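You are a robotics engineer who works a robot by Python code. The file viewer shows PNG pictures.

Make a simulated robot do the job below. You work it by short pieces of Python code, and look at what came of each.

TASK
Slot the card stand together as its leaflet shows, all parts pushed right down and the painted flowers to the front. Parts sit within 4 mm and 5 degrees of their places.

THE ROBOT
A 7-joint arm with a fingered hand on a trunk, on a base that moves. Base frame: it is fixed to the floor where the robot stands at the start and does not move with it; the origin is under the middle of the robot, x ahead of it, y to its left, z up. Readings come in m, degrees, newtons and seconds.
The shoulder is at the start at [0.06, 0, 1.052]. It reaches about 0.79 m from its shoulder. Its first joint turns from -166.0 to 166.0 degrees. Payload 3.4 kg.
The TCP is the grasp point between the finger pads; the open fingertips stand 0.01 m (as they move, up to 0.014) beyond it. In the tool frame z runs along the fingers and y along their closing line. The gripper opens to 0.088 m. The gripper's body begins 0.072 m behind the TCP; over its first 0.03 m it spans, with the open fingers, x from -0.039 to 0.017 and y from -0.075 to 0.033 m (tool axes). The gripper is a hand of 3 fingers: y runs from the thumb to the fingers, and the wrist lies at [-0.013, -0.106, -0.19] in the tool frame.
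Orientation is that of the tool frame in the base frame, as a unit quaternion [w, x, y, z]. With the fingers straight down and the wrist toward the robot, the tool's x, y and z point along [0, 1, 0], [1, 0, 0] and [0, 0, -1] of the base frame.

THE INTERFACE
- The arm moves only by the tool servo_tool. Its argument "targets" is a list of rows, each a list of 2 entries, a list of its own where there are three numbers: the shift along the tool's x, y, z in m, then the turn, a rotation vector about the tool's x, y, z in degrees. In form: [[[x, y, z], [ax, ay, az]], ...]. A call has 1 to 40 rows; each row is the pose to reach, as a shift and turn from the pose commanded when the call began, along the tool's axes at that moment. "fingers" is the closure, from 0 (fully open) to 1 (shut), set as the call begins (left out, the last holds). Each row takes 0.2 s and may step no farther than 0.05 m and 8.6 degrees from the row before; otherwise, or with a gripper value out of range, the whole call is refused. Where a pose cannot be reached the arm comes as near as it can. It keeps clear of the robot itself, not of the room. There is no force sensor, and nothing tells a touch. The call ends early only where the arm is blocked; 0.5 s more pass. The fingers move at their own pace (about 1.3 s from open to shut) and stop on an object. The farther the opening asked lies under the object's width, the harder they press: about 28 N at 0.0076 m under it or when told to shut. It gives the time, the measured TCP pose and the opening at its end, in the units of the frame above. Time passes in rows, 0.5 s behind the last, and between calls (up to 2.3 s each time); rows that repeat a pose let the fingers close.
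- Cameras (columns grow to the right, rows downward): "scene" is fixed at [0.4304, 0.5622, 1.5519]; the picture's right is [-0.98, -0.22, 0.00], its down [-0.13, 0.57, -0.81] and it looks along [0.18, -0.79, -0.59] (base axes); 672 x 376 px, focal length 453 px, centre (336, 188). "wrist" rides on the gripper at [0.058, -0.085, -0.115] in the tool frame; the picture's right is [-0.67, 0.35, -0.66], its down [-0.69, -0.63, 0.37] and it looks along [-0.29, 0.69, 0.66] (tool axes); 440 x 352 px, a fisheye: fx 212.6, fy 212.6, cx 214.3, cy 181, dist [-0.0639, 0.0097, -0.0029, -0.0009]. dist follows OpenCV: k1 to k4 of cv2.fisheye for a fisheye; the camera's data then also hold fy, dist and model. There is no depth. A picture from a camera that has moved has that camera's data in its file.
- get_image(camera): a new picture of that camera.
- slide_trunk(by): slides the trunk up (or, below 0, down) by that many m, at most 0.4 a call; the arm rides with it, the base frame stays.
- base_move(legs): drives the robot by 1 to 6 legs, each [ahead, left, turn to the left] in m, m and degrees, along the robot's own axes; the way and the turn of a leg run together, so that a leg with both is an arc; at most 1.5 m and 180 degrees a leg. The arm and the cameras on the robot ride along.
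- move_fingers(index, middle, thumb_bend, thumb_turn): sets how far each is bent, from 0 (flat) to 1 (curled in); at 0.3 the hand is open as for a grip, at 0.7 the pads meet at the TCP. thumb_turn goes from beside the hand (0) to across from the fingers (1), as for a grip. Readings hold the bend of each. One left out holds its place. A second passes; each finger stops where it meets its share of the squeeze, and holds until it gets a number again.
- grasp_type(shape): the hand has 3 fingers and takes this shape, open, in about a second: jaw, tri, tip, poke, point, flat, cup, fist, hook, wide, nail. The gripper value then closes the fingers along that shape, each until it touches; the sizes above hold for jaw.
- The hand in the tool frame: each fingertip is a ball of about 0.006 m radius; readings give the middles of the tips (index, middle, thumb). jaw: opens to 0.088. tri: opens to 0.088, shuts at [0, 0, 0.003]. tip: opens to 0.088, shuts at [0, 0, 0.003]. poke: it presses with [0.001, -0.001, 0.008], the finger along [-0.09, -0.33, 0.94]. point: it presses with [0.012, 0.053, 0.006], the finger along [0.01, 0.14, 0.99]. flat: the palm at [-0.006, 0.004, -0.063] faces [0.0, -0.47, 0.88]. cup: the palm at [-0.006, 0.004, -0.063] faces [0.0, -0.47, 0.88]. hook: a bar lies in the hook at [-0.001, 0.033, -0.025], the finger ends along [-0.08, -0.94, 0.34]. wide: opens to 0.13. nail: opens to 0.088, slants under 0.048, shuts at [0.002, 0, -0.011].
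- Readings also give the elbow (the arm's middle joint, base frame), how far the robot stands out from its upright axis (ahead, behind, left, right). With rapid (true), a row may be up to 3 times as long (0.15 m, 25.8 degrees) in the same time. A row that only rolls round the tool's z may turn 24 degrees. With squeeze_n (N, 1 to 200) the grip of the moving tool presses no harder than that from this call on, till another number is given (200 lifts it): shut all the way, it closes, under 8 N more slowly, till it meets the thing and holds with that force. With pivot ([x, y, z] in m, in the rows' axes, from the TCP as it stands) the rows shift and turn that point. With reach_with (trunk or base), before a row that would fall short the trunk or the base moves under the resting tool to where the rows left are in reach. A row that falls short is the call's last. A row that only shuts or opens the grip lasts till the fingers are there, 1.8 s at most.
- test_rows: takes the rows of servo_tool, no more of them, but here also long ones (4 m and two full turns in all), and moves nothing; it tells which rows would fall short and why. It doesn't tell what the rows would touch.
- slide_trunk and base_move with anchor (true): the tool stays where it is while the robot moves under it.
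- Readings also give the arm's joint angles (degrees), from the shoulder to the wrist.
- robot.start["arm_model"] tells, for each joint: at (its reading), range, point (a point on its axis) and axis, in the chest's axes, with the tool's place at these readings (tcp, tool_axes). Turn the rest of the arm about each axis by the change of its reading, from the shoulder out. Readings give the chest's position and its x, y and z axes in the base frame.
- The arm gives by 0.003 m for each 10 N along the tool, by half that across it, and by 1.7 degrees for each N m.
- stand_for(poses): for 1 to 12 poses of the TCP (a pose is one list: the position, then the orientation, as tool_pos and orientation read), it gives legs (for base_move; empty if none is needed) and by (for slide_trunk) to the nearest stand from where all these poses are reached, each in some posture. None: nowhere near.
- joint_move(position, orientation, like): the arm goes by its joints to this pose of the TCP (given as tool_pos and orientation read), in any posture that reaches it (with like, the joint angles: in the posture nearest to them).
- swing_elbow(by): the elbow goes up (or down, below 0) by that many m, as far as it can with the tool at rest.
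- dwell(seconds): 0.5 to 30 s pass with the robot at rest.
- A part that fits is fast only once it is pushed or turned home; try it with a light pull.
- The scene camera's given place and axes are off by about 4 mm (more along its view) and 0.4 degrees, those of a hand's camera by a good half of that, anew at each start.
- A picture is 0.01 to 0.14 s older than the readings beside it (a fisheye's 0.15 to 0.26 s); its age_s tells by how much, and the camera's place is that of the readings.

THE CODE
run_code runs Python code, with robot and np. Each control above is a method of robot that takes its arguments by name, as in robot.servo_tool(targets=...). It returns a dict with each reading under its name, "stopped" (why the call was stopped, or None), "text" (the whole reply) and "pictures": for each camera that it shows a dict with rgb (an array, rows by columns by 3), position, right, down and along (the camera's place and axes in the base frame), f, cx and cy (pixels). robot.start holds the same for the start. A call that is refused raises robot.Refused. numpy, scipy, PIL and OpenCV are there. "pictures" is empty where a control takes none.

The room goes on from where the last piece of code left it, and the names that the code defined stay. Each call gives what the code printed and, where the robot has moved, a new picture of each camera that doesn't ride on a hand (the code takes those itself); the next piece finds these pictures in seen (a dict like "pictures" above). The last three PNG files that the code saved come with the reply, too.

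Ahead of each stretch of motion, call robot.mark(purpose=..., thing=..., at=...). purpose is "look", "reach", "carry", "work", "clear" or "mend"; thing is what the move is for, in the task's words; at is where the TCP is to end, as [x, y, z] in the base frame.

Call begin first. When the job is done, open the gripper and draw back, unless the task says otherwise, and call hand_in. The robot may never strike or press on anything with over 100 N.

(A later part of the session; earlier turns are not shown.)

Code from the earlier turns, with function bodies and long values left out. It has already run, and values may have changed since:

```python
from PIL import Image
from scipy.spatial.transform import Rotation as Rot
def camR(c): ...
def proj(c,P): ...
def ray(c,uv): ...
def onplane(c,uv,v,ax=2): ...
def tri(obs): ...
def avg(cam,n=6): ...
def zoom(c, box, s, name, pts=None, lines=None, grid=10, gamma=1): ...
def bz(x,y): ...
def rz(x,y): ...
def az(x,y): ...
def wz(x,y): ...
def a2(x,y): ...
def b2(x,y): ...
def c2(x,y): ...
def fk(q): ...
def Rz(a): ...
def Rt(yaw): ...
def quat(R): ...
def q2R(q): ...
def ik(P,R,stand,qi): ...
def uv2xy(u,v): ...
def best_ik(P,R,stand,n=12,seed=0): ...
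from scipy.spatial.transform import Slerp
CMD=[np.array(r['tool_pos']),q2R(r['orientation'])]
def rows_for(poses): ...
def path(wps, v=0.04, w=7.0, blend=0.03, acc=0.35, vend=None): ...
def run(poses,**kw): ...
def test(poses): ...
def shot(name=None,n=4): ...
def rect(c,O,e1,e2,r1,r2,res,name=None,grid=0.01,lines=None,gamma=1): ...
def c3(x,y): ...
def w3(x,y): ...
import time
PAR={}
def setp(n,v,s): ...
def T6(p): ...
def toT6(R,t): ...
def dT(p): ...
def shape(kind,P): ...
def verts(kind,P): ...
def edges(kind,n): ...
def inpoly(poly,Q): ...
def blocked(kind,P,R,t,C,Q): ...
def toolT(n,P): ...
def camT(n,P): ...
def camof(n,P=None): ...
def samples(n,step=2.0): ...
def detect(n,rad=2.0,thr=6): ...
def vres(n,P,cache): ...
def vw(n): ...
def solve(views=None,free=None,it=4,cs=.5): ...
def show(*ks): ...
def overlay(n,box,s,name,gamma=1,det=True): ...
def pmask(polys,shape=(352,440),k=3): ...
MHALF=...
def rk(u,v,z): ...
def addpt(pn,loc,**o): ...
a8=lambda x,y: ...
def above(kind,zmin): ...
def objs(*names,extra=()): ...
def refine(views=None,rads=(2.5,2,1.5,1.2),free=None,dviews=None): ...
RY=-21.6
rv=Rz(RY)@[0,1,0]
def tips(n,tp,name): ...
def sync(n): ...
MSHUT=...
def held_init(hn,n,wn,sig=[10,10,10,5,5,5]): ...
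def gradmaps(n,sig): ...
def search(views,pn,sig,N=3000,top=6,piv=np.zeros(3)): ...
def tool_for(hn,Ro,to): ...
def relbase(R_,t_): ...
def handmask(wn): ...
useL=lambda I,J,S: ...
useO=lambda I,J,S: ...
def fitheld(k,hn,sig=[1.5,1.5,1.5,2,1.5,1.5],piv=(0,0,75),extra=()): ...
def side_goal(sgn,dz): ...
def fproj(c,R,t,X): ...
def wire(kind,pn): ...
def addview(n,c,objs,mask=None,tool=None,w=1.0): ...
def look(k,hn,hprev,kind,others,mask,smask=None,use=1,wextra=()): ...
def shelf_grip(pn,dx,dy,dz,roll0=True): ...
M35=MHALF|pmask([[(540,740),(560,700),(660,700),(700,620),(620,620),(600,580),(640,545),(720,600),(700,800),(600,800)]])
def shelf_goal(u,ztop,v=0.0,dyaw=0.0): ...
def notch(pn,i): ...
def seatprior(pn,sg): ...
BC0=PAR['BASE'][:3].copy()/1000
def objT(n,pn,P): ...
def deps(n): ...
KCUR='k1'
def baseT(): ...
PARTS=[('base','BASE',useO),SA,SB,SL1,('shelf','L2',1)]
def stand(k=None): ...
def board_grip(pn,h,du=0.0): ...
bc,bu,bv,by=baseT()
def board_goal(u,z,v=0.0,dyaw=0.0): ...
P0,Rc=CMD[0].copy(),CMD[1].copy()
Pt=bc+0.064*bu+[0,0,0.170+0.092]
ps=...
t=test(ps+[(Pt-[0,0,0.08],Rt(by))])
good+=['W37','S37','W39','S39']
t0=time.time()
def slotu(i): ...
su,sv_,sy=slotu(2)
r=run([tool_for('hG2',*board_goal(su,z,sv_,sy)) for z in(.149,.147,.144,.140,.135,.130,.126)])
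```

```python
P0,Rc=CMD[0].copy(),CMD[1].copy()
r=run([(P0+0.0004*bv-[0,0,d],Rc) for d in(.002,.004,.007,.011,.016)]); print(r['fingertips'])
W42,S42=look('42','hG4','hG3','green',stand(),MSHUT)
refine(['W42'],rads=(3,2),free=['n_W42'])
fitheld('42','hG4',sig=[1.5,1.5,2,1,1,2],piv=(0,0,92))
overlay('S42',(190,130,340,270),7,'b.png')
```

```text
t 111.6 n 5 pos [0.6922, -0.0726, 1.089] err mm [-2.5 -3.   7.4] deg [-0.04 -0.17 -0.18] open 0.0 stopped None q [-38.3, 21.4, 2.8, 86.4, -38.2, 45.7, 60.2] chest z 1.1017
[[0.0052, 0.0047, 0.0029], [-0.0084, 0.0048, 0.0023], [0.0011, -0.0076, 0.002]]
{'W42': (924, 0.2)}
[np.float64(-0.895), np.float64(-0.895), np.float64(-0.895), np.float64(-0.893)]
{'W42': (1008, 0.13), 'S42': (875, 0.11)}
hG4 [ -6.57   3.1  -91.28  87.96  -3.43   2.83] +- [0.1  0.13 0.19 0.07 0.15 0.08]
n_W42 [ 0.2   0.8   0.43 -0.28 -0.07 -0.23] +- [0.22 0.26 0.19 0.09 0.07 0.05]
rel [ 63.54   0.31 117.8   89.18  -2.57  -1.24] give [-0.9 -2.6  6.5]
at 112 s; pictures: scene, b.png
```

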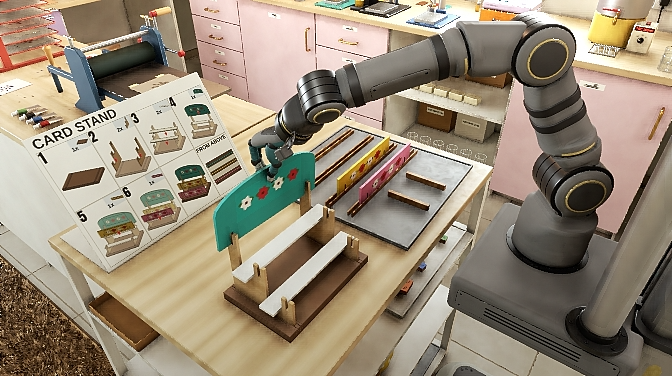

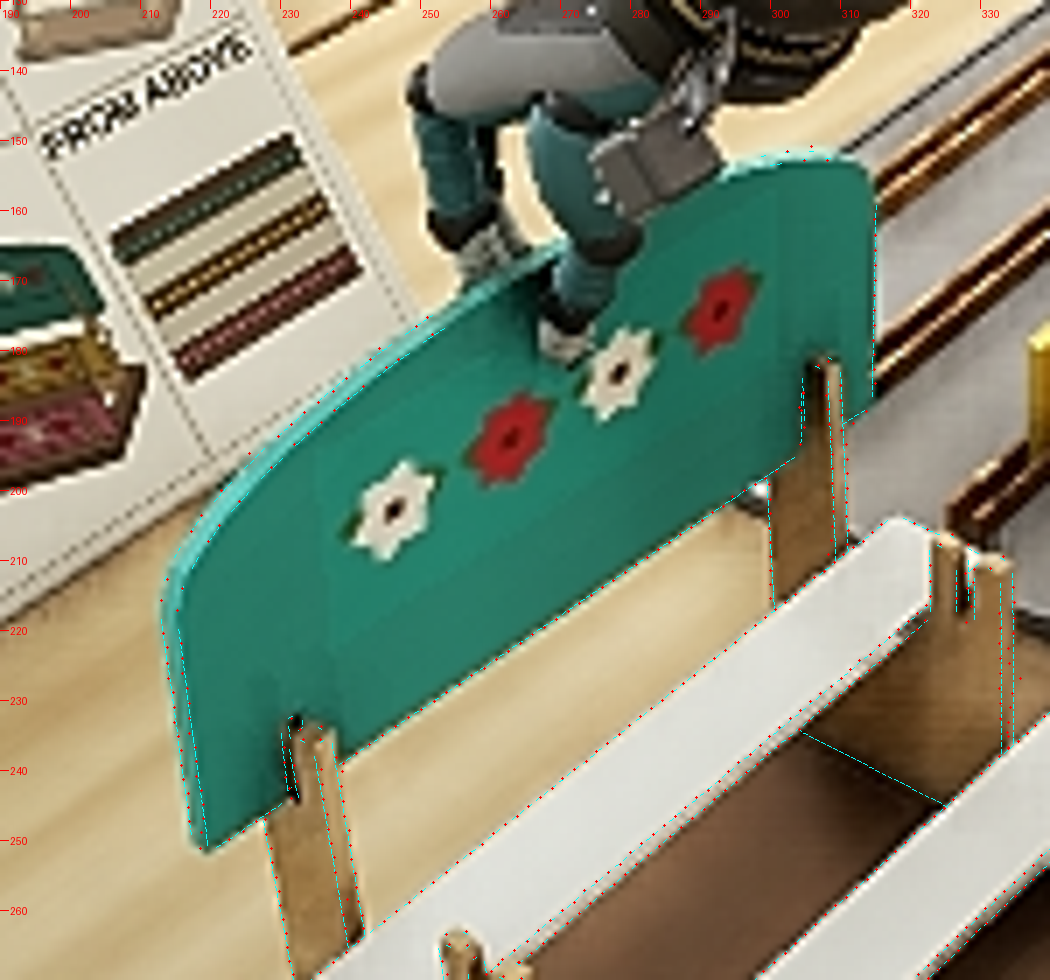

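```python
R_,t_=objT('W39','hG1',PAR)
ims=[]
for n in('W39','S39'):
    for x in(.1,-.1):
        ims.append(rect(camof(n),t_+R_@[x,.003,0],-R_[:,0],R_[:,2],(-.025,.025),(-.012,.038),0.0001,grid=0.005))
im=Image.new('RGB',(1000,1000))
for i,a in enumerate(ims): im.paste(a,((i%2)*500,(i//2)*500))
im.save('a.png')
robot.mark(purpose='mend',thing='green back board',at=[float(x) for x in P0])
r=run([(P0+0.0004*bv-[0,0,d],Rc) for d in(.012,.007,.003,0.0)]); print(r['fingertips'])
W43,S43=look('43','hG5','hG4','green',stand(),MSHUT)
refine(['W43'],rads=(3,2),free=['n_W43'])
fitheld('43','hG5',sig=[1.5,2,1.5,1,2,2],piv=(0,0,92))
overlay('S43',(190,130,340,270),7,'b.png')
```

```text
t 112.8 n 4 pos [0.6942, -0.0712, 1.0965] err mm [-0.5 -1.6 -1.1] deg [ 0.02  0.15 -0.03] open 0.0 stopped None q [-38.1, 21.0, 3.3, 84.7, -36.9, 47.6, 58.5] chest z 1.1014
[[0.0052, 0.0047, 0.0029], [-0.0084, 0.0048, 0.0023], [0.0011, -0.0076, 0.002]]
{'W43': (987, 0.23)}
[np.float64(-0.881), np.float64(-0.88), np.float64(-0.88), np.float64(-0.88)]
{'W43': (1025, 0.14), 'S43': (882, 0.11)}
hG5 [ -7.44   0.71 -92.27  87.12  -1.04   3.3 ] +- [0.09 0.13 0.19 0.07 0.15 0.08]
n_W43 [ 1.11 -0.17 -1.54  0.02 -0.01 -0.14] +- [0.23 0.26 0.19 0.08 0.08 0.04]
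rel [ 61.6    0.15 125.06  88.36  -0.31  -0.32] give [-0.4 -0.4 -1.3]
at 113 s; pictures: scene, a.png, b.png
```

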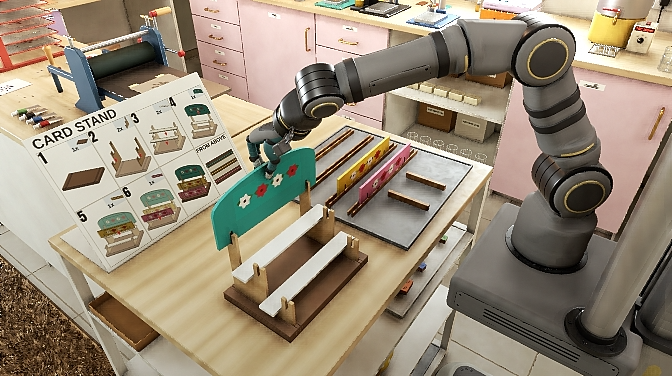

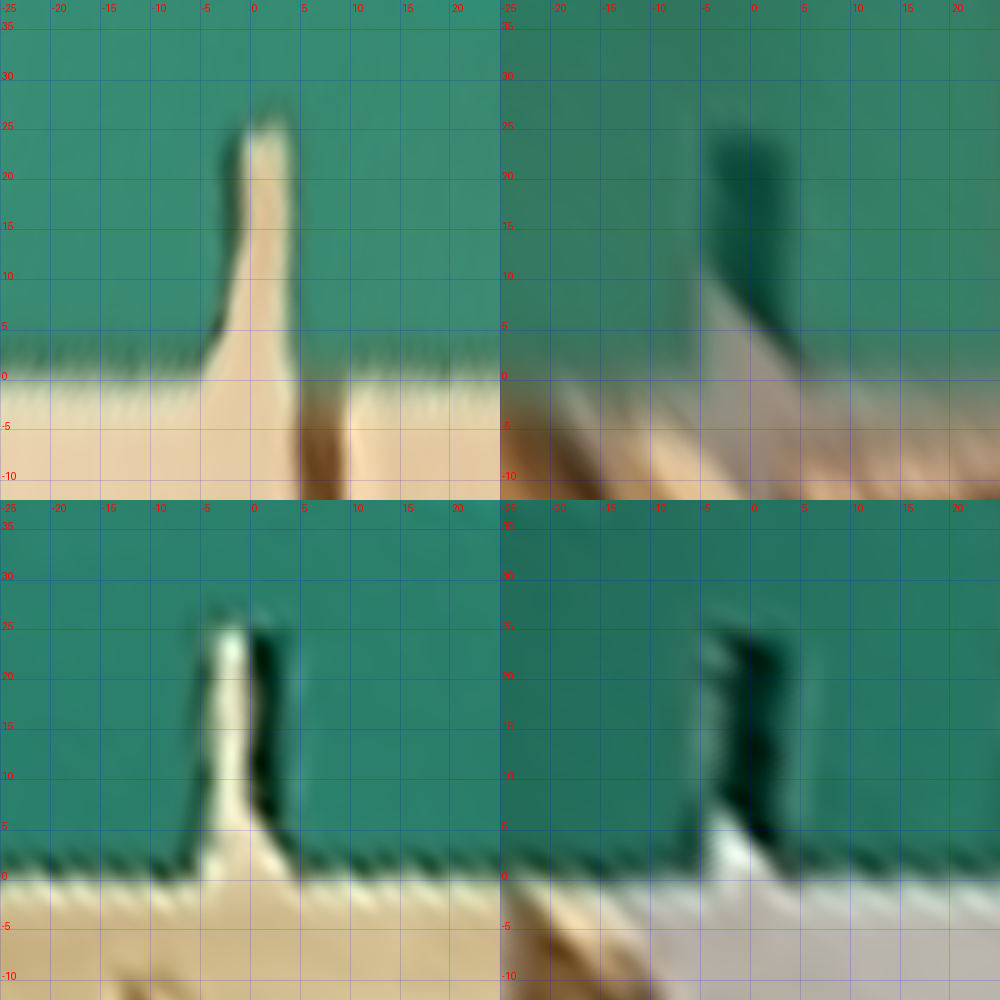

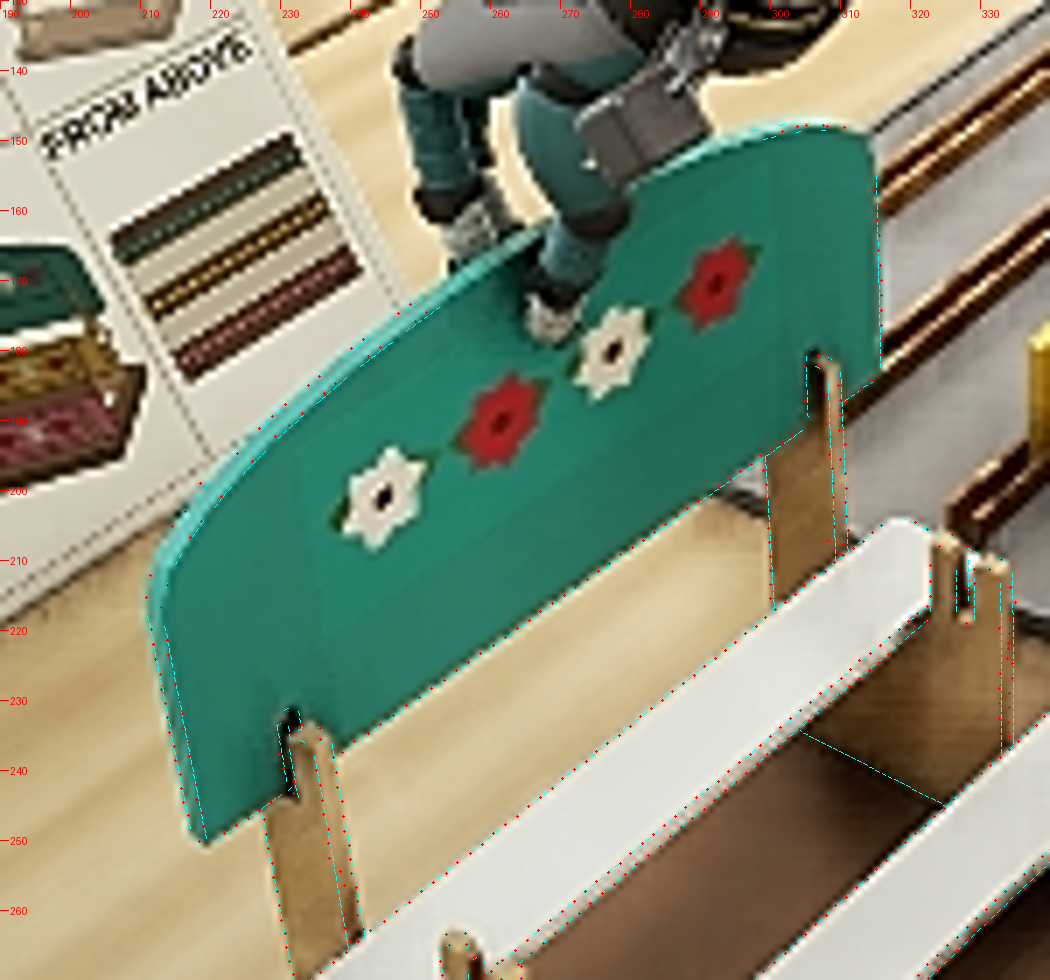

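```python
sync('W43')
P1,R1=tool_for('hG5',*board_goal(su,0.1235,sv_,sy))
P0,Rc=CMD[0].copy(),CMD[1].copy(); sl=Slerp([0,1],Rot.from_matrix([Rc,R1]))
r=run([(P0+(P1-P0)*s,sl(s).as_matrix()) for s in(.5,1)]); print(r['fingertips'])
W44,S44=look('44','hG6','hG5','green',stand(),MSHUT)
refine(['W44'],rads=(3,2),free=['n_W44'])
fitheld('44','hG6',sig=[1.5,1.5,1.5,1,1,2],piv=(0,0,92))
```

```text
sync [-0.4 -0.4 -1.3] [ 0.02  0.05 -0.09]
t 113.5 n 2 pos [0.6941, -0.0699, 1.0954] err mm [-0.9  0.1  0.7] deg [ 0.01 -0.36 -0.04] open 0.0 stopped None q [-37.6, 21.0, 3.6, 85.1, -36.6, 46.7, 57.2] chest z 1.1014
[[0.0052, 0.0047, 0.0029], [-0.0084, 0.0048, 0.0023], [0.0011, -0.0076, 0.002]]
{'W44': (1032, 0.13)}
[np.float64(-0.901), np.float64(-0.901), np.float64(-0.901), np.float64(-0.901)]
{'W44': (1023, 0.13), 'S44': (885, 0.12)}
hG6 [ -7.52   0.26 -92.22  87.12  -0.98   3.29] +- [0.09 0.14 0.19 0.07 0.15 0.08]
n_W44 [ 1.53 -0.01  0.62 -0.1  -0.08 -0.59] +- [0.22 0.25 0.19 0.08 0.07 0.04]
rel [ 61.99  -0.1  125.17  89.04  -0.09  -0.41] give [-0.2  0.4  1.7]
at 113 s; pictures: scene
```

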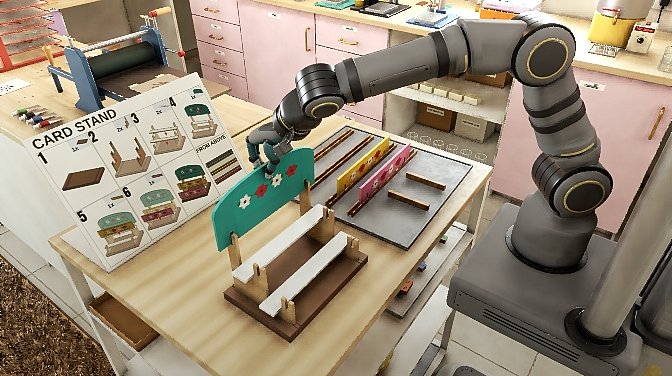

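```python
P0,Rc=CMD[0].copy(),CMD[1].copy()
r=run([(P0-0.0002*bu,Rz(0.5)@Rc),(P0-0.0002*bu-[0,0,0.0015],Rz(0.8)@Rc),(P0-0.0002*bu-[0,0,0.003],Rz(0.8)@Rc)]); print(r['fingertips'])
W45,S45=look('45','hG7','hG6','green',stand(),MSHUT)
refine(['W45'],rads=(3,2),free=['n_W45'])
fitheld('45','hG7',sig=[1.5,1.5,1.5,1,1,2],piv=(0,0,92))
```

```text
t 114.4 n 3 pos [0.6937, -0.0712, 1.0922] err mm [-1.1 -1.2  0.5] deg [-0.03 -0.51 -0.17] open 0.0 stopped None q [-37.3, 20.9, 3.7, 85.7, -36.5, 45.7, 56.4] chest z 1.1014
[[0.0052, 0.0047, 0.0029], [-0.0084, 0.0048, 0.0023], [0.0011, -0.0076, 0.002]]
{'W45': (1033, 0.18)}
[np.float64(-0.892), np.float64(-0.892), np.float64(-0.891), np.float64(-0.891)]
{'W45': (1025, 0.13), 'S45': (876, 0.11)}
hG7 [ -7.84   0.11 -92.63  86.56  -0.31   3.71] +- [0.1  0.14 0.19 0.07 0.15 0.08]
n_W45 [ 0.1   0.95  0.37 -0.04 -0.16 -0.18] +- [0.21 0.24 0.19 0.08 0.07 0.04]
rel [ 62.06  -1.64 122.51  89.76   0.64  -0.01] give [-0.2 -0.9  2.4]
at 114 s; pictures: scene
```

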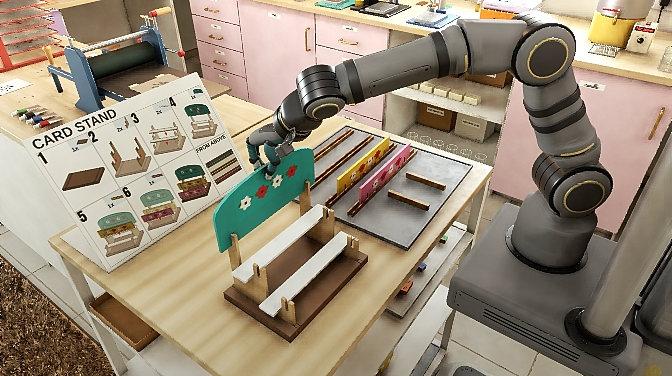

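```python
def delta_to(n,hn,Ro,to):
    # command change that takes the held part from its measured pose to the goal
    Rm,tm=toolT(n,PAR); P,R=tool_for(hn,Ro,to)
    return CMD[0]+(P-tm), R@Rm.T@CMD[1]
P1,R1=delta_to('W45','hG7',*board_goal(su,0.1225,sv_,sy))
r=run([(P1,R1)]); print(r['fingertips'])
W46,S46=look('46','hG8','hG7','green',stand(),MSHUT)
refine(['W46'],rads=(3,2),free=['n_W46'])
fitheld('46','hG8',sig=[1.5,1.5,1.5,1,1,2],piv=(0,0,92))
```

```text
t 115.3 n 1 pos [0.6941, -0.0697, 1.0937] err mm [-0.6 -0.3  2. ] deg [ 0.02 -0.37 -0.09] open 0.0 stopped None q [-37.0, 20.6, 3.9, 86.2, -36.0, 44.8, 56.3] chest z 1.1014
[[0.0052, 0.0047, 0.0029], [-0.0084, 0.0048, 0.0023], [0.0011, -0.0076, 0.002]]
{'W46': (1031, 0.17)}
[np.float64(-0.886), np.float64(-0.886), np.float64(-0.885), np.float64(-0.885)]
{'W46': (1020, 0.12), 'S46': (884, 0.12)}
hG8 [ -7.34  -0.25 -92.72  86.07   0.18   3.42] +- [0.1  0.14 0.19 0.07 0.15 0.08]
n_W46 [ 0.09 -0.79 -0.16 -0.16  0.16 -0.01] +- [0.22 0.24 0.19 0.08 0.07 0.05]
rel [ 62.18  -0.19 121.39  89.71   0.56  -0.06] give [ 0.2 -0.6  1.4]
at 115 s; pictures: scene
```

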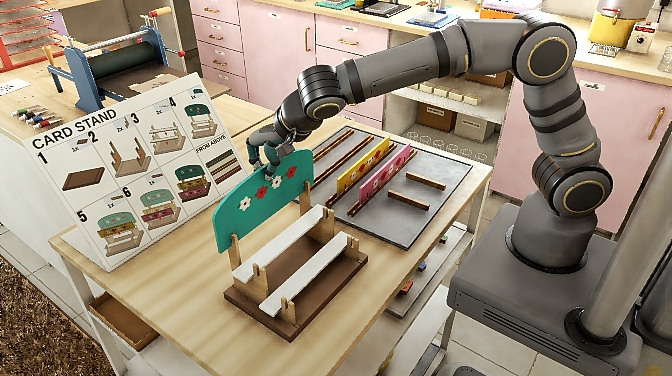

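```python
P0,Rc=CMD[0].copy(),CMD[1].copy()
robot.mark(purpose='work',thing='green back board',at=[float(x) for x in P0-[0,0,0.025]])
r=run([(P0-0.0003*bu-[0,0,d],Rc) for d in(.002,.004,.006,.008)]); print(r['fingertips'])
W47,S47=look('47','hG9','hG8','green',stand(),MSHUT)
refine(['W47'],rads=(3,2),free=['n_W47'])
fitheld('47','hG9',sig=[1.5,2,2,1,2,2],piv=(0,0,92))
overlay('S47',(190,130,340,270),7,'b.png')
```

```text
t 116.6 n 4 pos [0.6946, -0.0689, 1.0854] err mm [0.2 0.4 1.7] deg [ 0.11 -0.31 -0.09] open 0.0 stopped None q [-37.2, 20.9, 3.5, 87.4, -36.7, 43.5, 57.4] chest z 1.1014
[[0.0052, 0.0047, 0.0029], [-0.0084, 0.0048, 0.0023], [0.0011, -0.0076, 0.002]]
{'W47': (1014, 0.15)}
[np.float64(-0.91), np.float64(-0.909), np.float64(-0.909), np.float64(-0.908)]
{'W47': (1017, 0.13), 'S47': (876, 0.11)}
hG9 [ -7.81  -0.55 -92.49  86.24  -0.05   3.61] +- [0.1  0.13 0.19 0.07 0.15 0.08]
n_W47 [ 2.23 -0.32  0.62  0.1  -0.13 -0.16] +- [0.21 0.23 0.18 0.08 0.07 0.04]
rel [ 62.16   0.6  113.43  89.79   0.01  -0.06] give [ 0.8 -0.2  1.2]
at 117 s; pictures: scene, b.png
```

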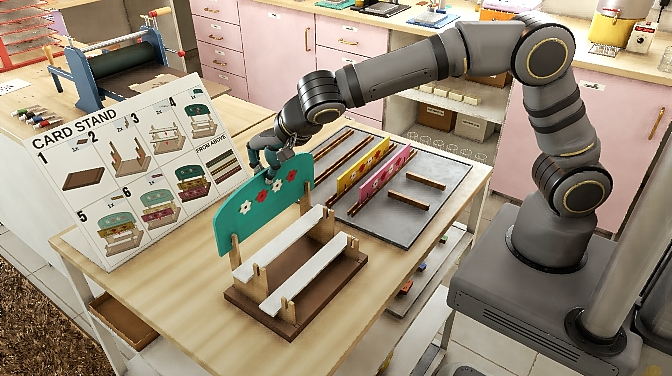

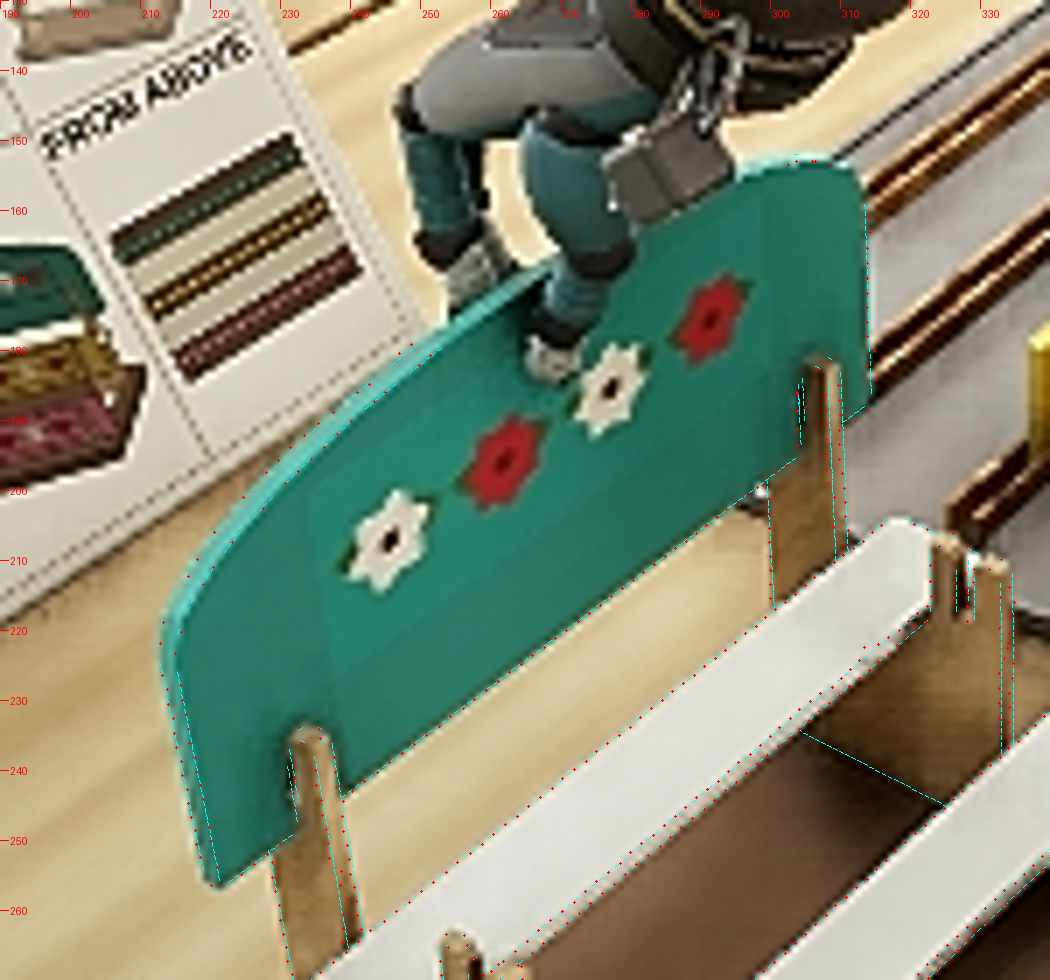

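```python
P0,Rc=CMD[0].copy(),CMD[1].copy()
r=run([(P0-[0,0,d],Rc) for d in(.003,.007,.011,.015,.018,.0205,.0225)]); print(r['fingertips'])
W48,S48=look('48','hG10','hG9','green',stand(),MSHUT)
refine(['W48'],rads=(3,2),free=['n_W48'])
fitheld('48','hG10',sig=[1.5,2,2,1,2,2],piv=(0,0,92))
overlay('S48',(190,130,340,290),7,'b.png')
```

```text
t 118.6 n 7 pos [0.6944, -0.0684, 1.0679] err mm [-0.   0.9  6.7] deg [ 0.24 -0.49  0.17] open 0.0003 stopped None q [-37.8, 22.0, 2.7, 89.2, -38.4, 41.0, 59.8] chest z 1.1015
[[0.0052, 0.0047, 0.0029], [-0.0083, 0.005, 0.0012], [0.0011, -0.0076, 0.002]]
{'W48': (1024, 0.2)}
[np.float64(-0.916), np.float64(-0.916), np.float64(-0.916), np.float64(-0.916)]
{'W48': (1018, 0.13), 'S48': (862, 0.12)}
hG10 [ -7.68  -1.27 -91.46  86.28   0.33   3.49] +- [0.09 0.12 0.18 0.07 0.14 0.08]
n_W48 [ 0.95  0.05  0.34 -0.06 -0.18 -0.15] +- [0.18 0.17 0.16 0.07 0.07 0.04]
rel [62.26 -0.09 97.3  89.81  0.3  -0.42] give [ 0.4 -0.2  6.6]
at 119 s; pictures: scene, b.png
```

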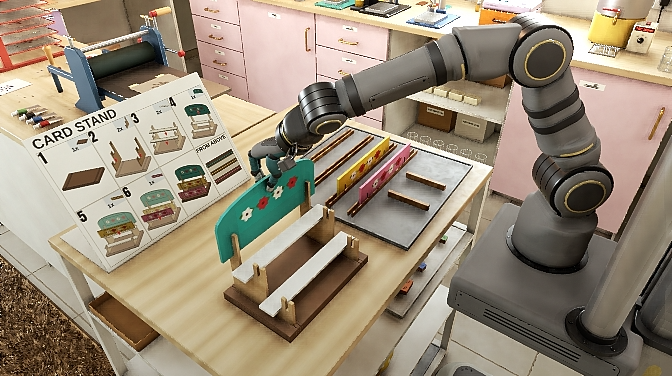

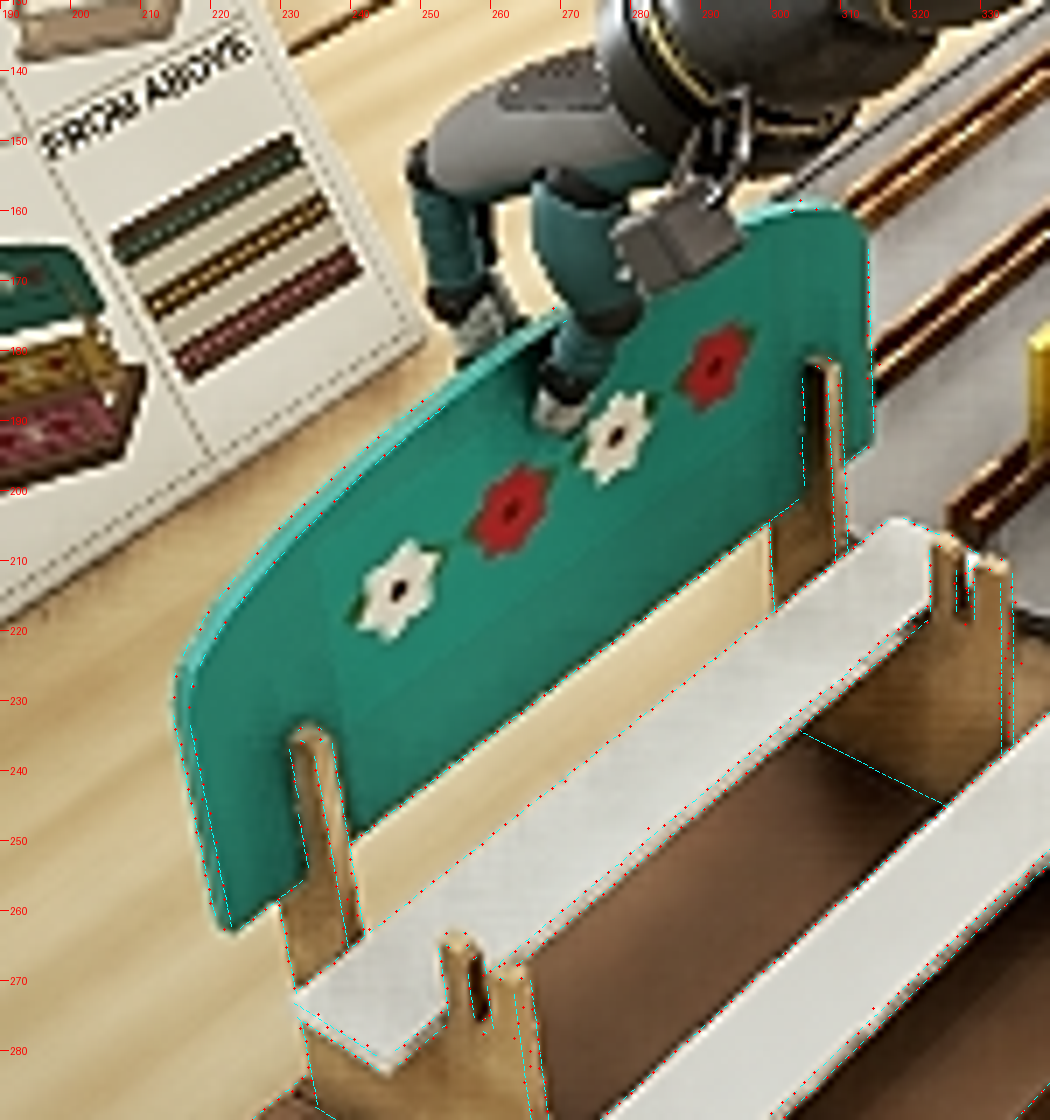

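```python
P0,Rc=CMD[0].copy(),CMD[1].copy()
r=run([(P0-[0,0,d],Rc) for d in(.002,.0035)]); print(r['fingertips'])
W49,S49=look('49','hG11','hG10','green',stand(),MSHUT)
refine(['W49'],rads=(3,2),free=['n_W49'])
fitheld('49','hG11',sig=[1,1,1,.5,.5,1],piv=(0,0,92))
r=run([(P0+[0,0,d],Rc) for d in(.001,.005,.007)]); print(r['fingertips'])
W50,S50=look('50','hG12','hG11','green',stand(),MSHUT)
refine(['W50'],rads=(3,2),free=['n_W50'])
fitheld('50','hG12',sig=[1,1,1,.5,.5,1],piv=(0,0,92))
```

```text
t 119.4 n 2 pos [0.6948, -0.0687, 1.0675] err mm [0.4 0.6 9.8] deg [ 0.14 -0.55  0.17] open 0.0003 stopped None q [-37.7, 22.1, 2.7, 89.1, -38.4, 40.8, 59.9] chest z 1.1016
[[0.0052, 0.0047, 0.0029], [-0.0083, 0.005, 0.0012], [0.0011, -0.0076, 0.002]]
{'W49': (1026, 0.21)}
[np.float64(-0.919), np.float64(-0.919), np.float64(-0.919), np.float64(-0.919)]
{'W49': (1020, 0.13), 'S49': (863, 0.12)}
hG11 [ -8.42  -1.18 -91.22  86.22   0.4    3.93] +- [0.09 0.13 0.18 0.07 0.14 0.08]
n_W49 [ 1.14  0.1   0.46 -0.08 -0.07 -0.14] +- [0.18 0.18 0.17 0.08 0.07 0.04]
rel [62.1  -0.03 97.29 89.77  0.34  0.03] give [ 1.  -0.5  9.9]
t 120.3 n 3 pos [0.6946, -0.0695, 1.0693] err mm [ 0.2 -0.2  1.1] deg [-0.02 -0.12  0.06] open 0.0002 stopped None q [-37.7, 21.9, 2.9, 88.8, -37.9, 41.7, 59.2] chest z 1.102
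[[0.0052, 0.0047, 0.0029], [-0.0083, 0.005, 0.0012], [0.0011, -0.0076, 0.002]]
{'W50': (1016, 0.23)}
[np.float64(-0.906), np.float64(-0.906), np.float64(-0.906), np.float64(-0.906)]
{'W50': (1027, 0.12), 'S50': (864, 0.12)}
hG12 [ -7.27  -0.87 -92.1   86.24   0.17   3.21] +- [0.09 0.13 0.18 0.07 0.14 0.08]
n_W50 [ 0.82 -0.88  0.2  -0.03 -0.2  -0.12] +- [0.18 0.17 0.17 0.07 0.07 0.04]
rel [62.29 -0.04 97.36 89.77  0.38 -0.38] give [ 0.6 -0.2  0.2]
at 120 s; pictures: scene
```

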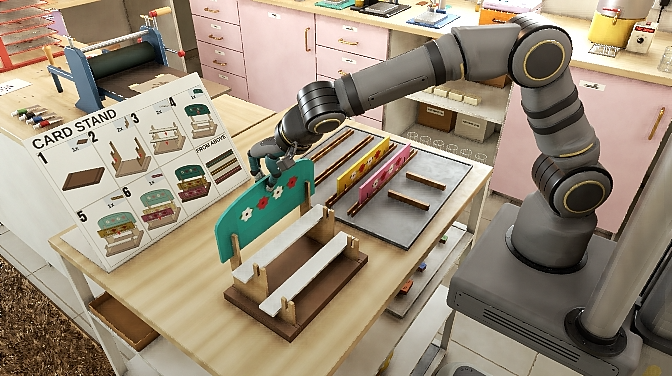

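```python
for sn,wn,nm in(('S48','W48','a.png'),('S25','W25','b.png'),('S37','W37','c.png')):
    R_,t_=toolT(wn,PAR); c=camof(sn); d=R_.T@(c['position']-t_); print(sn,d/d[0])
    rect(c,t_-0.014*R_[:,0],R_[:,1],-R_[:,2],(-0.06,0.08),(-0.03,0.10),0.00017,nm)
```

```text
S48 [ 1.     -0.884  -1.0421]
S25 [ 1.     -0.9243 -1.3028]
S37 [ 1.     -0.7465 -0.6212]
at 120 s; pictures: a.png, b.png, c.png
```

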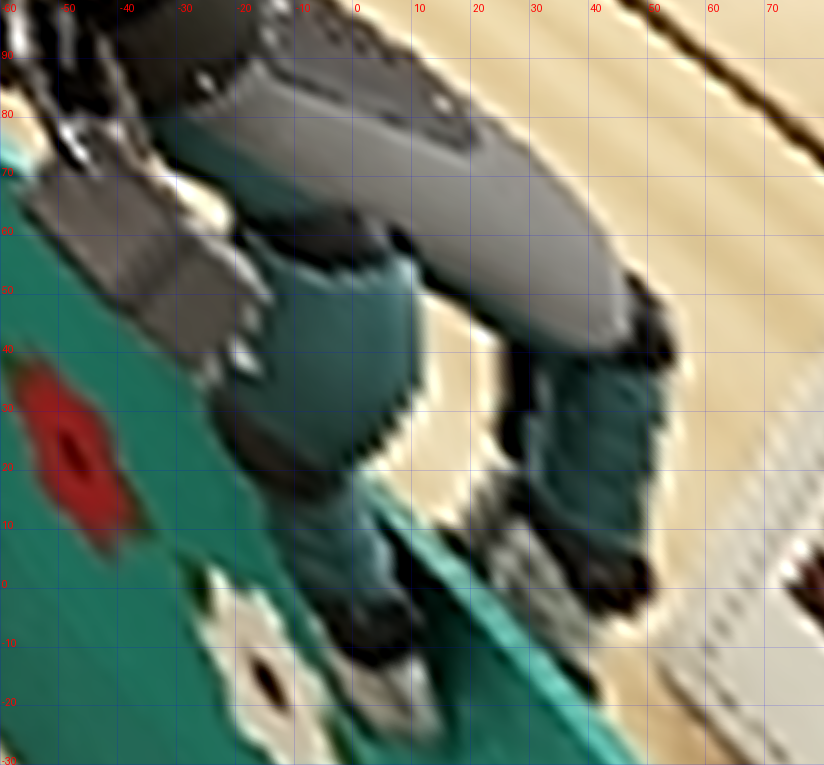

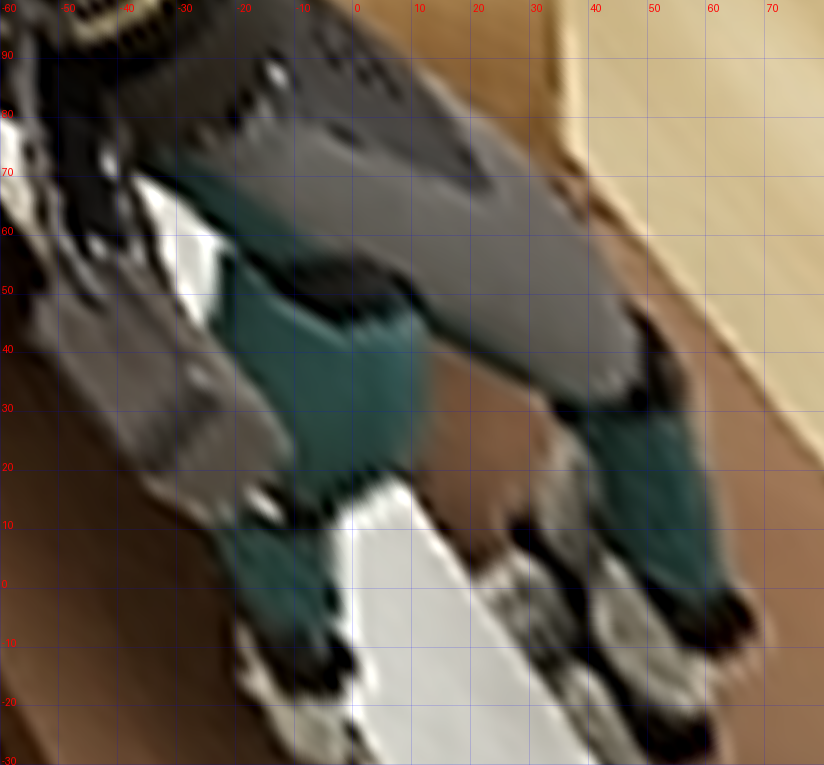

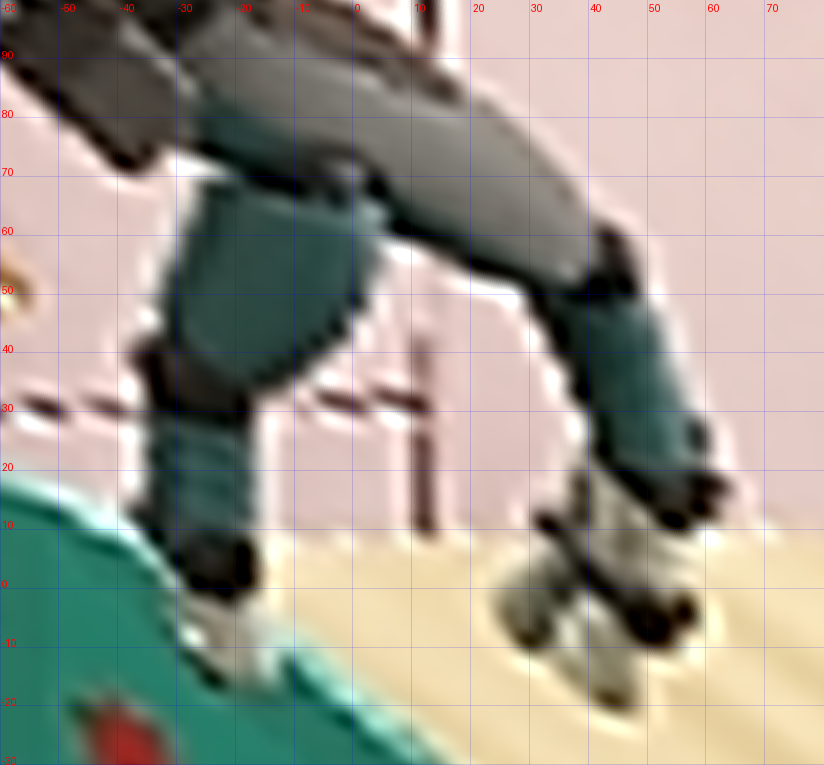

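```python
Rw,tw=objT('W50','hG12',PAR); Q=Rz(-PAR[KCUR][2]); setp('G2',toT6(Q@Rw,BC0+Q@(tw-np.r_[PAR[KCUR][:2]/1000,0]-BC0)),[1,1,1,1,1,1]); PARTS.append(('green','G2',1))
gY=board_grip('Y',0.042,0.002); print(gY)
P0,Rc=CMD[0].copy(),CMD[1].copy()
up=P0+[0,0,0.055]
ps=path([(up,Rc),(up-0.07*bv-0.02*bu+[0,0,0.012],Rt(by)),(up-0.17*bv-0.03*bu+[0,0,0.0],Rt(by)),(gY+0.05*rv+[0,0,0.11],Rt(RY)),(gY+[0,0,0.06],Rt(RY)),(gY+[0,0,0.035],Rt(RY))],v=0.047,blend=0.02)
t=test(ps+[(gY,Rt(RY))])
if t['text'].startswith('every'):
    robot.mark(purpose='clear',thing='green back board',at=[float(x) for x in up])
    r=run([(P0,Rc)],fingers=0.55); print(r['fingertips'],r['shape'])
    robot.mark(purpose='reach',thing='yellow board',at=[float(x) for x in gY])
    r=run(ps); print(r['fingertips'])
    W51=shot('w.png'); S51=avg('scene',4)
    addview('W51',W51,objs('P2','Y'),MHALF|M35)
    setp('k2',PAR['k1'],[3,3,1]); KCUR='k2'
    addview('S51',S51,stand(),handmask('W51'),tool='W51')
    refine(['W51','S51'],rads=(3,2,1.2),free=['n_W51','k2','G2'])
    show('n_W51','k2'); print(relbase(*objT(None,'G2@k2',PAR)))
    overlay('W51',(0,60,380,352),3,'a.png'); overlay('S51',(200,150,400,350),5,'b.png')
```

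```text
[ 0.571  -0.4432  0.9107]
every row is in reach
fingertips at the last pose, as now bent (base frame): [[0.578, -0.44, 0.907], [0.573, -0.452, 0.908], [0.565, -0.439, 0.908]]
t 121.9 n 1 pos [0.6942, -0.0692, 1.0691] err mm [-0.2  0.1  0.9] deg [ 0.14 -0.14  0.  ] open 0.0384 stopped None q [-37.7, 21.8, 2.9, 89.0, -37.9, 41.7, 59.2] chest z 1.1022
[[0.0046, 0.0258, 0.0046], [-0.0083, 0.0251, 0.0031], [0.0001, -0.0274, 0.003]] jaw
t 126.1 n 14 pos [0.572, -0.4418, 0.9453] err mm [ 1.   1.4 -0.4] deg [ 0.06 -0.09 -0.16] open 0.0382 stopped None q [19.3, 25.8, 3.3, 107.1, 40.3, 15.2, -54.8] chest z 1.1025
[[0.0046, 0.0258, 0.0046], [-0.0083, 0.0251, 0.0031], [0.0001, -0.0274, 0.003]]
{'W51': (327, 0.09), 'S51': (885, 0.1)}
n_W51 [-1.57  0.1   1.78 -0.19 -0.23 -0.06] +- [0.11 0.25 0.15 0.13 0.18 0.04]
k2 [0.2  0.29 0.03] +- [0.08 0.11 0.05]
[61.98 -0.27 97.43 89.74  0.35  0.08]
at 126 s; pictures: scene, w.png, a.png, b.png
```

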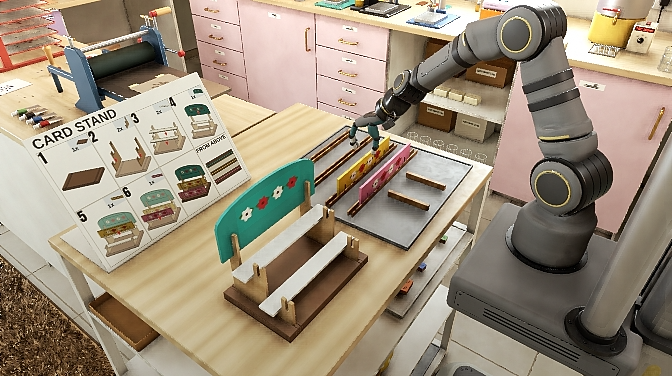

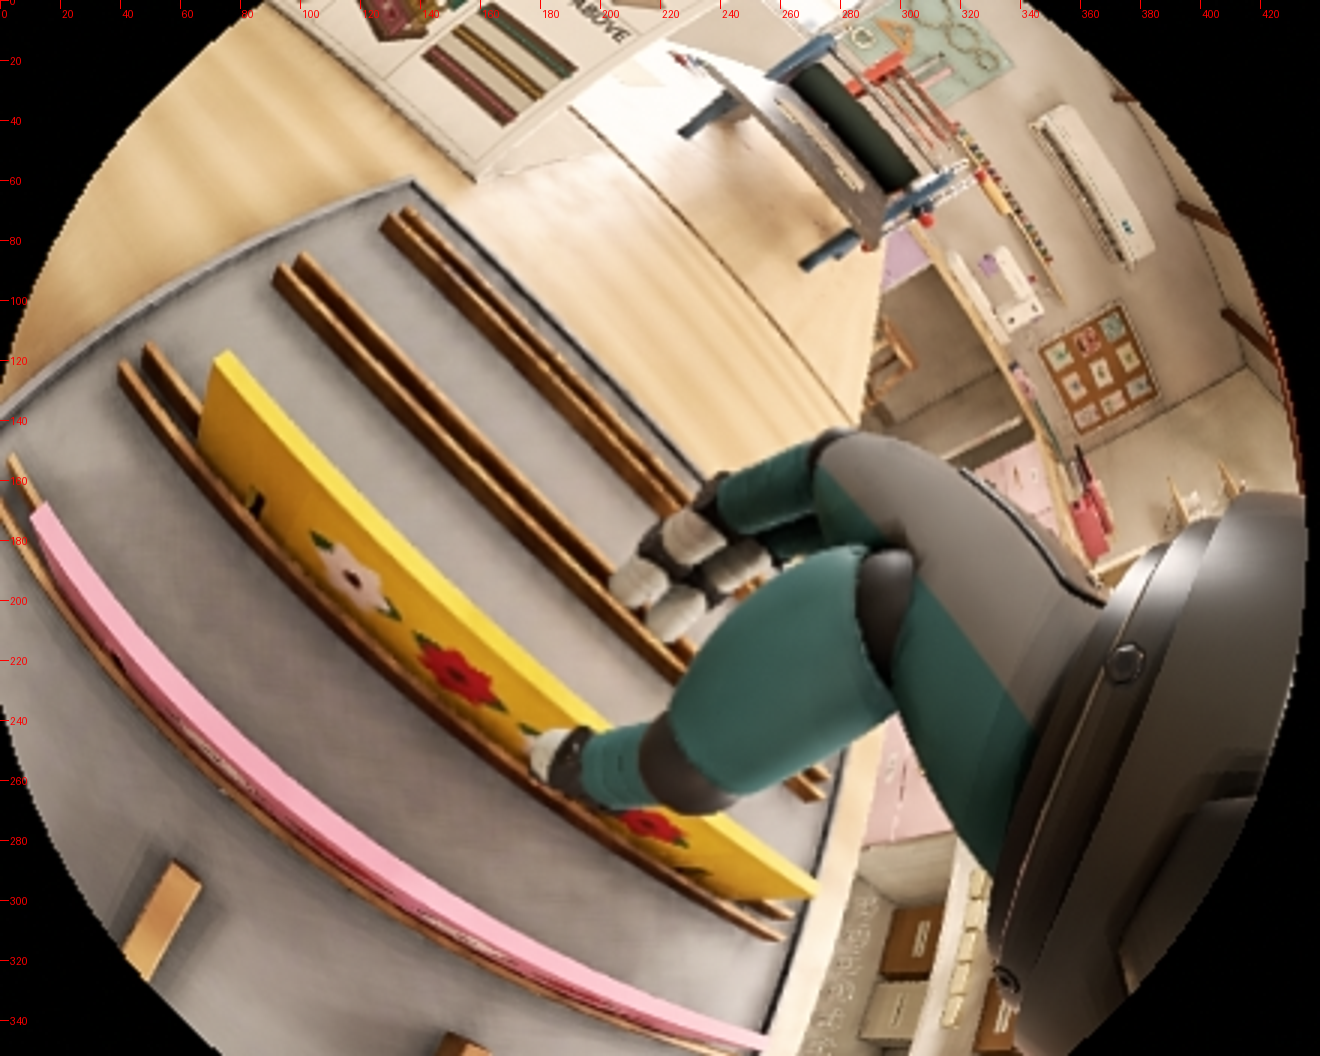

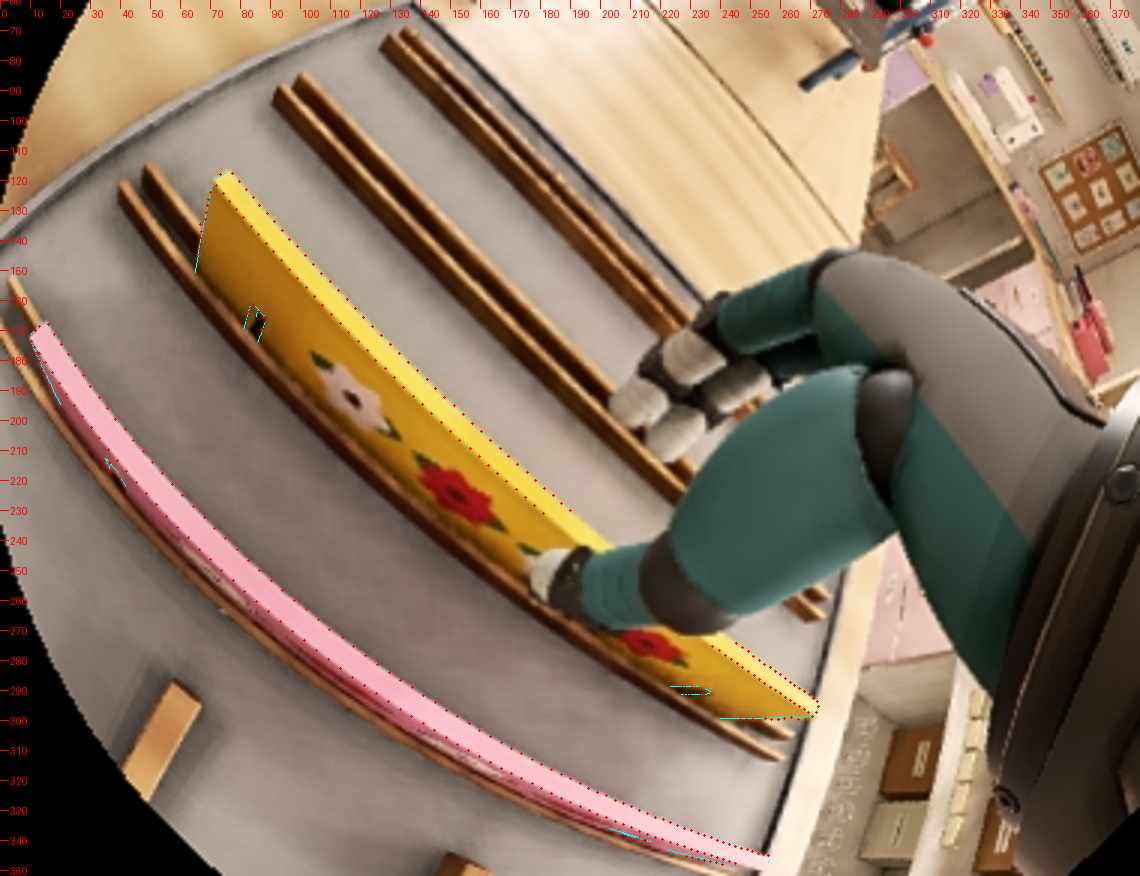

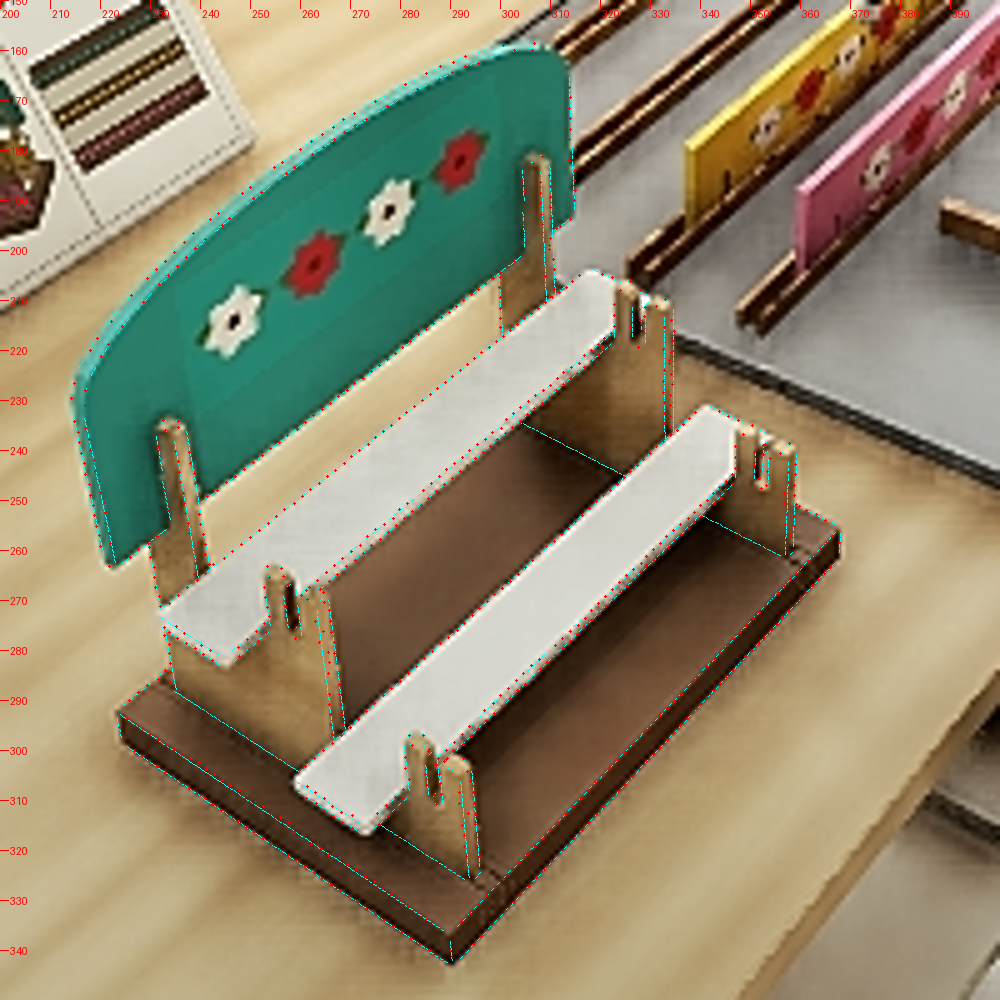

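```python
sync('W51')
r=run(path([(gY,Rt(RY))],v=0.02))
r=run([(CMD[0].copy(),CMD[1])],fingers=1.0); print(r['fingertips'],r['bend'])
W52=shot()
addview('W52',W52,objs('P2',extra=[('board','hY0',above('board',.016))]),MSHUT)
held_init('hY0','W52','Y')
search(['W52'],'hY0',[1.5,1.5,1.5,1,1,3],piv=np.array([0,0,10]),N=2000,top=4)
refine(['W52'],rads=(2,1.5,1.2),free=['hY0','n_W52']); show('hY0')
overlay('W52',(20,60,380,352),3,'a.png')
bc,bu,bv,by=baseT()
P0,Rc=CMD[0].copy(),CMD[1].copy()
Pt=bc-0.003*bu+[0,0,0.122+0.044]
ps=path([(P0+[0,0,0.06],Rc),(P0-0.04*bu+0.01*bv+[0,0,0.125],Rt(RY-1)),(bc-0.012*bu-0.29*bv+[0,0,0.18],Rt(by)),(bc-0.025*bu-0.12*bv+[0,0,0.185],Rt(by)),(Pt-0.012*bu-0.02*bv+[0,0,0.012],Rt(by)),(Pt,Rt(by))],v=0.04,blend=0.022,acc=0.25)
t=test(ps+[(Pt-[0,0,0.08],Rt(by))])
```

```text
sync [0.9 0.3 0.6] [-0.12 -0.43 -0.19]
t 127.5 n 4 pos [0.5707, -0.4423, 0.9112] err mm [-0.3  0.9  0.5] deg [0.51 0.07 0.41] open 0.0382 stopped None q [26.1, 31.1, 10.9, 107.3, 44.0, 10.3, -62.1] chest z 1.1025
t 129.6 n 1 pos [0.5707, -0.4424, 0.9108] err mm [-0.3  0.8  0.1] deg [ 0.57 -0.03  0.41] open 0.0 stopped None q [26.3, 31.2, 11.0, 107.3, 44.0, 10.2, -62.2] chest z 1.1025
[[0.0054, 0.0049, 0.0039], [-0.012, 0.0051, 0.0032], [0.0004, -0.007, 0.0026]] [0.68, 0.7, 0.7, 1.0]
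[np.float64(-0.852), np.float64(-0.852), np.float64(-0.851), np.float64(-0.851)]
{'W52': (340, 0.08)}
hY0 [ -2.53  -1.62 -41.02  89.8    0.42  -0.12] +- [0.41 0.49 0.43 0.26 0.33 0.49]
every row is in reach
fingertips at the last pose, as now bent (base frame): [[0.638, -0.041, 0.961], [0.631, -0.056, 0.962], [0.625, -0.04, 0.962]]
at 130 s; pictures: scene, a.png
```

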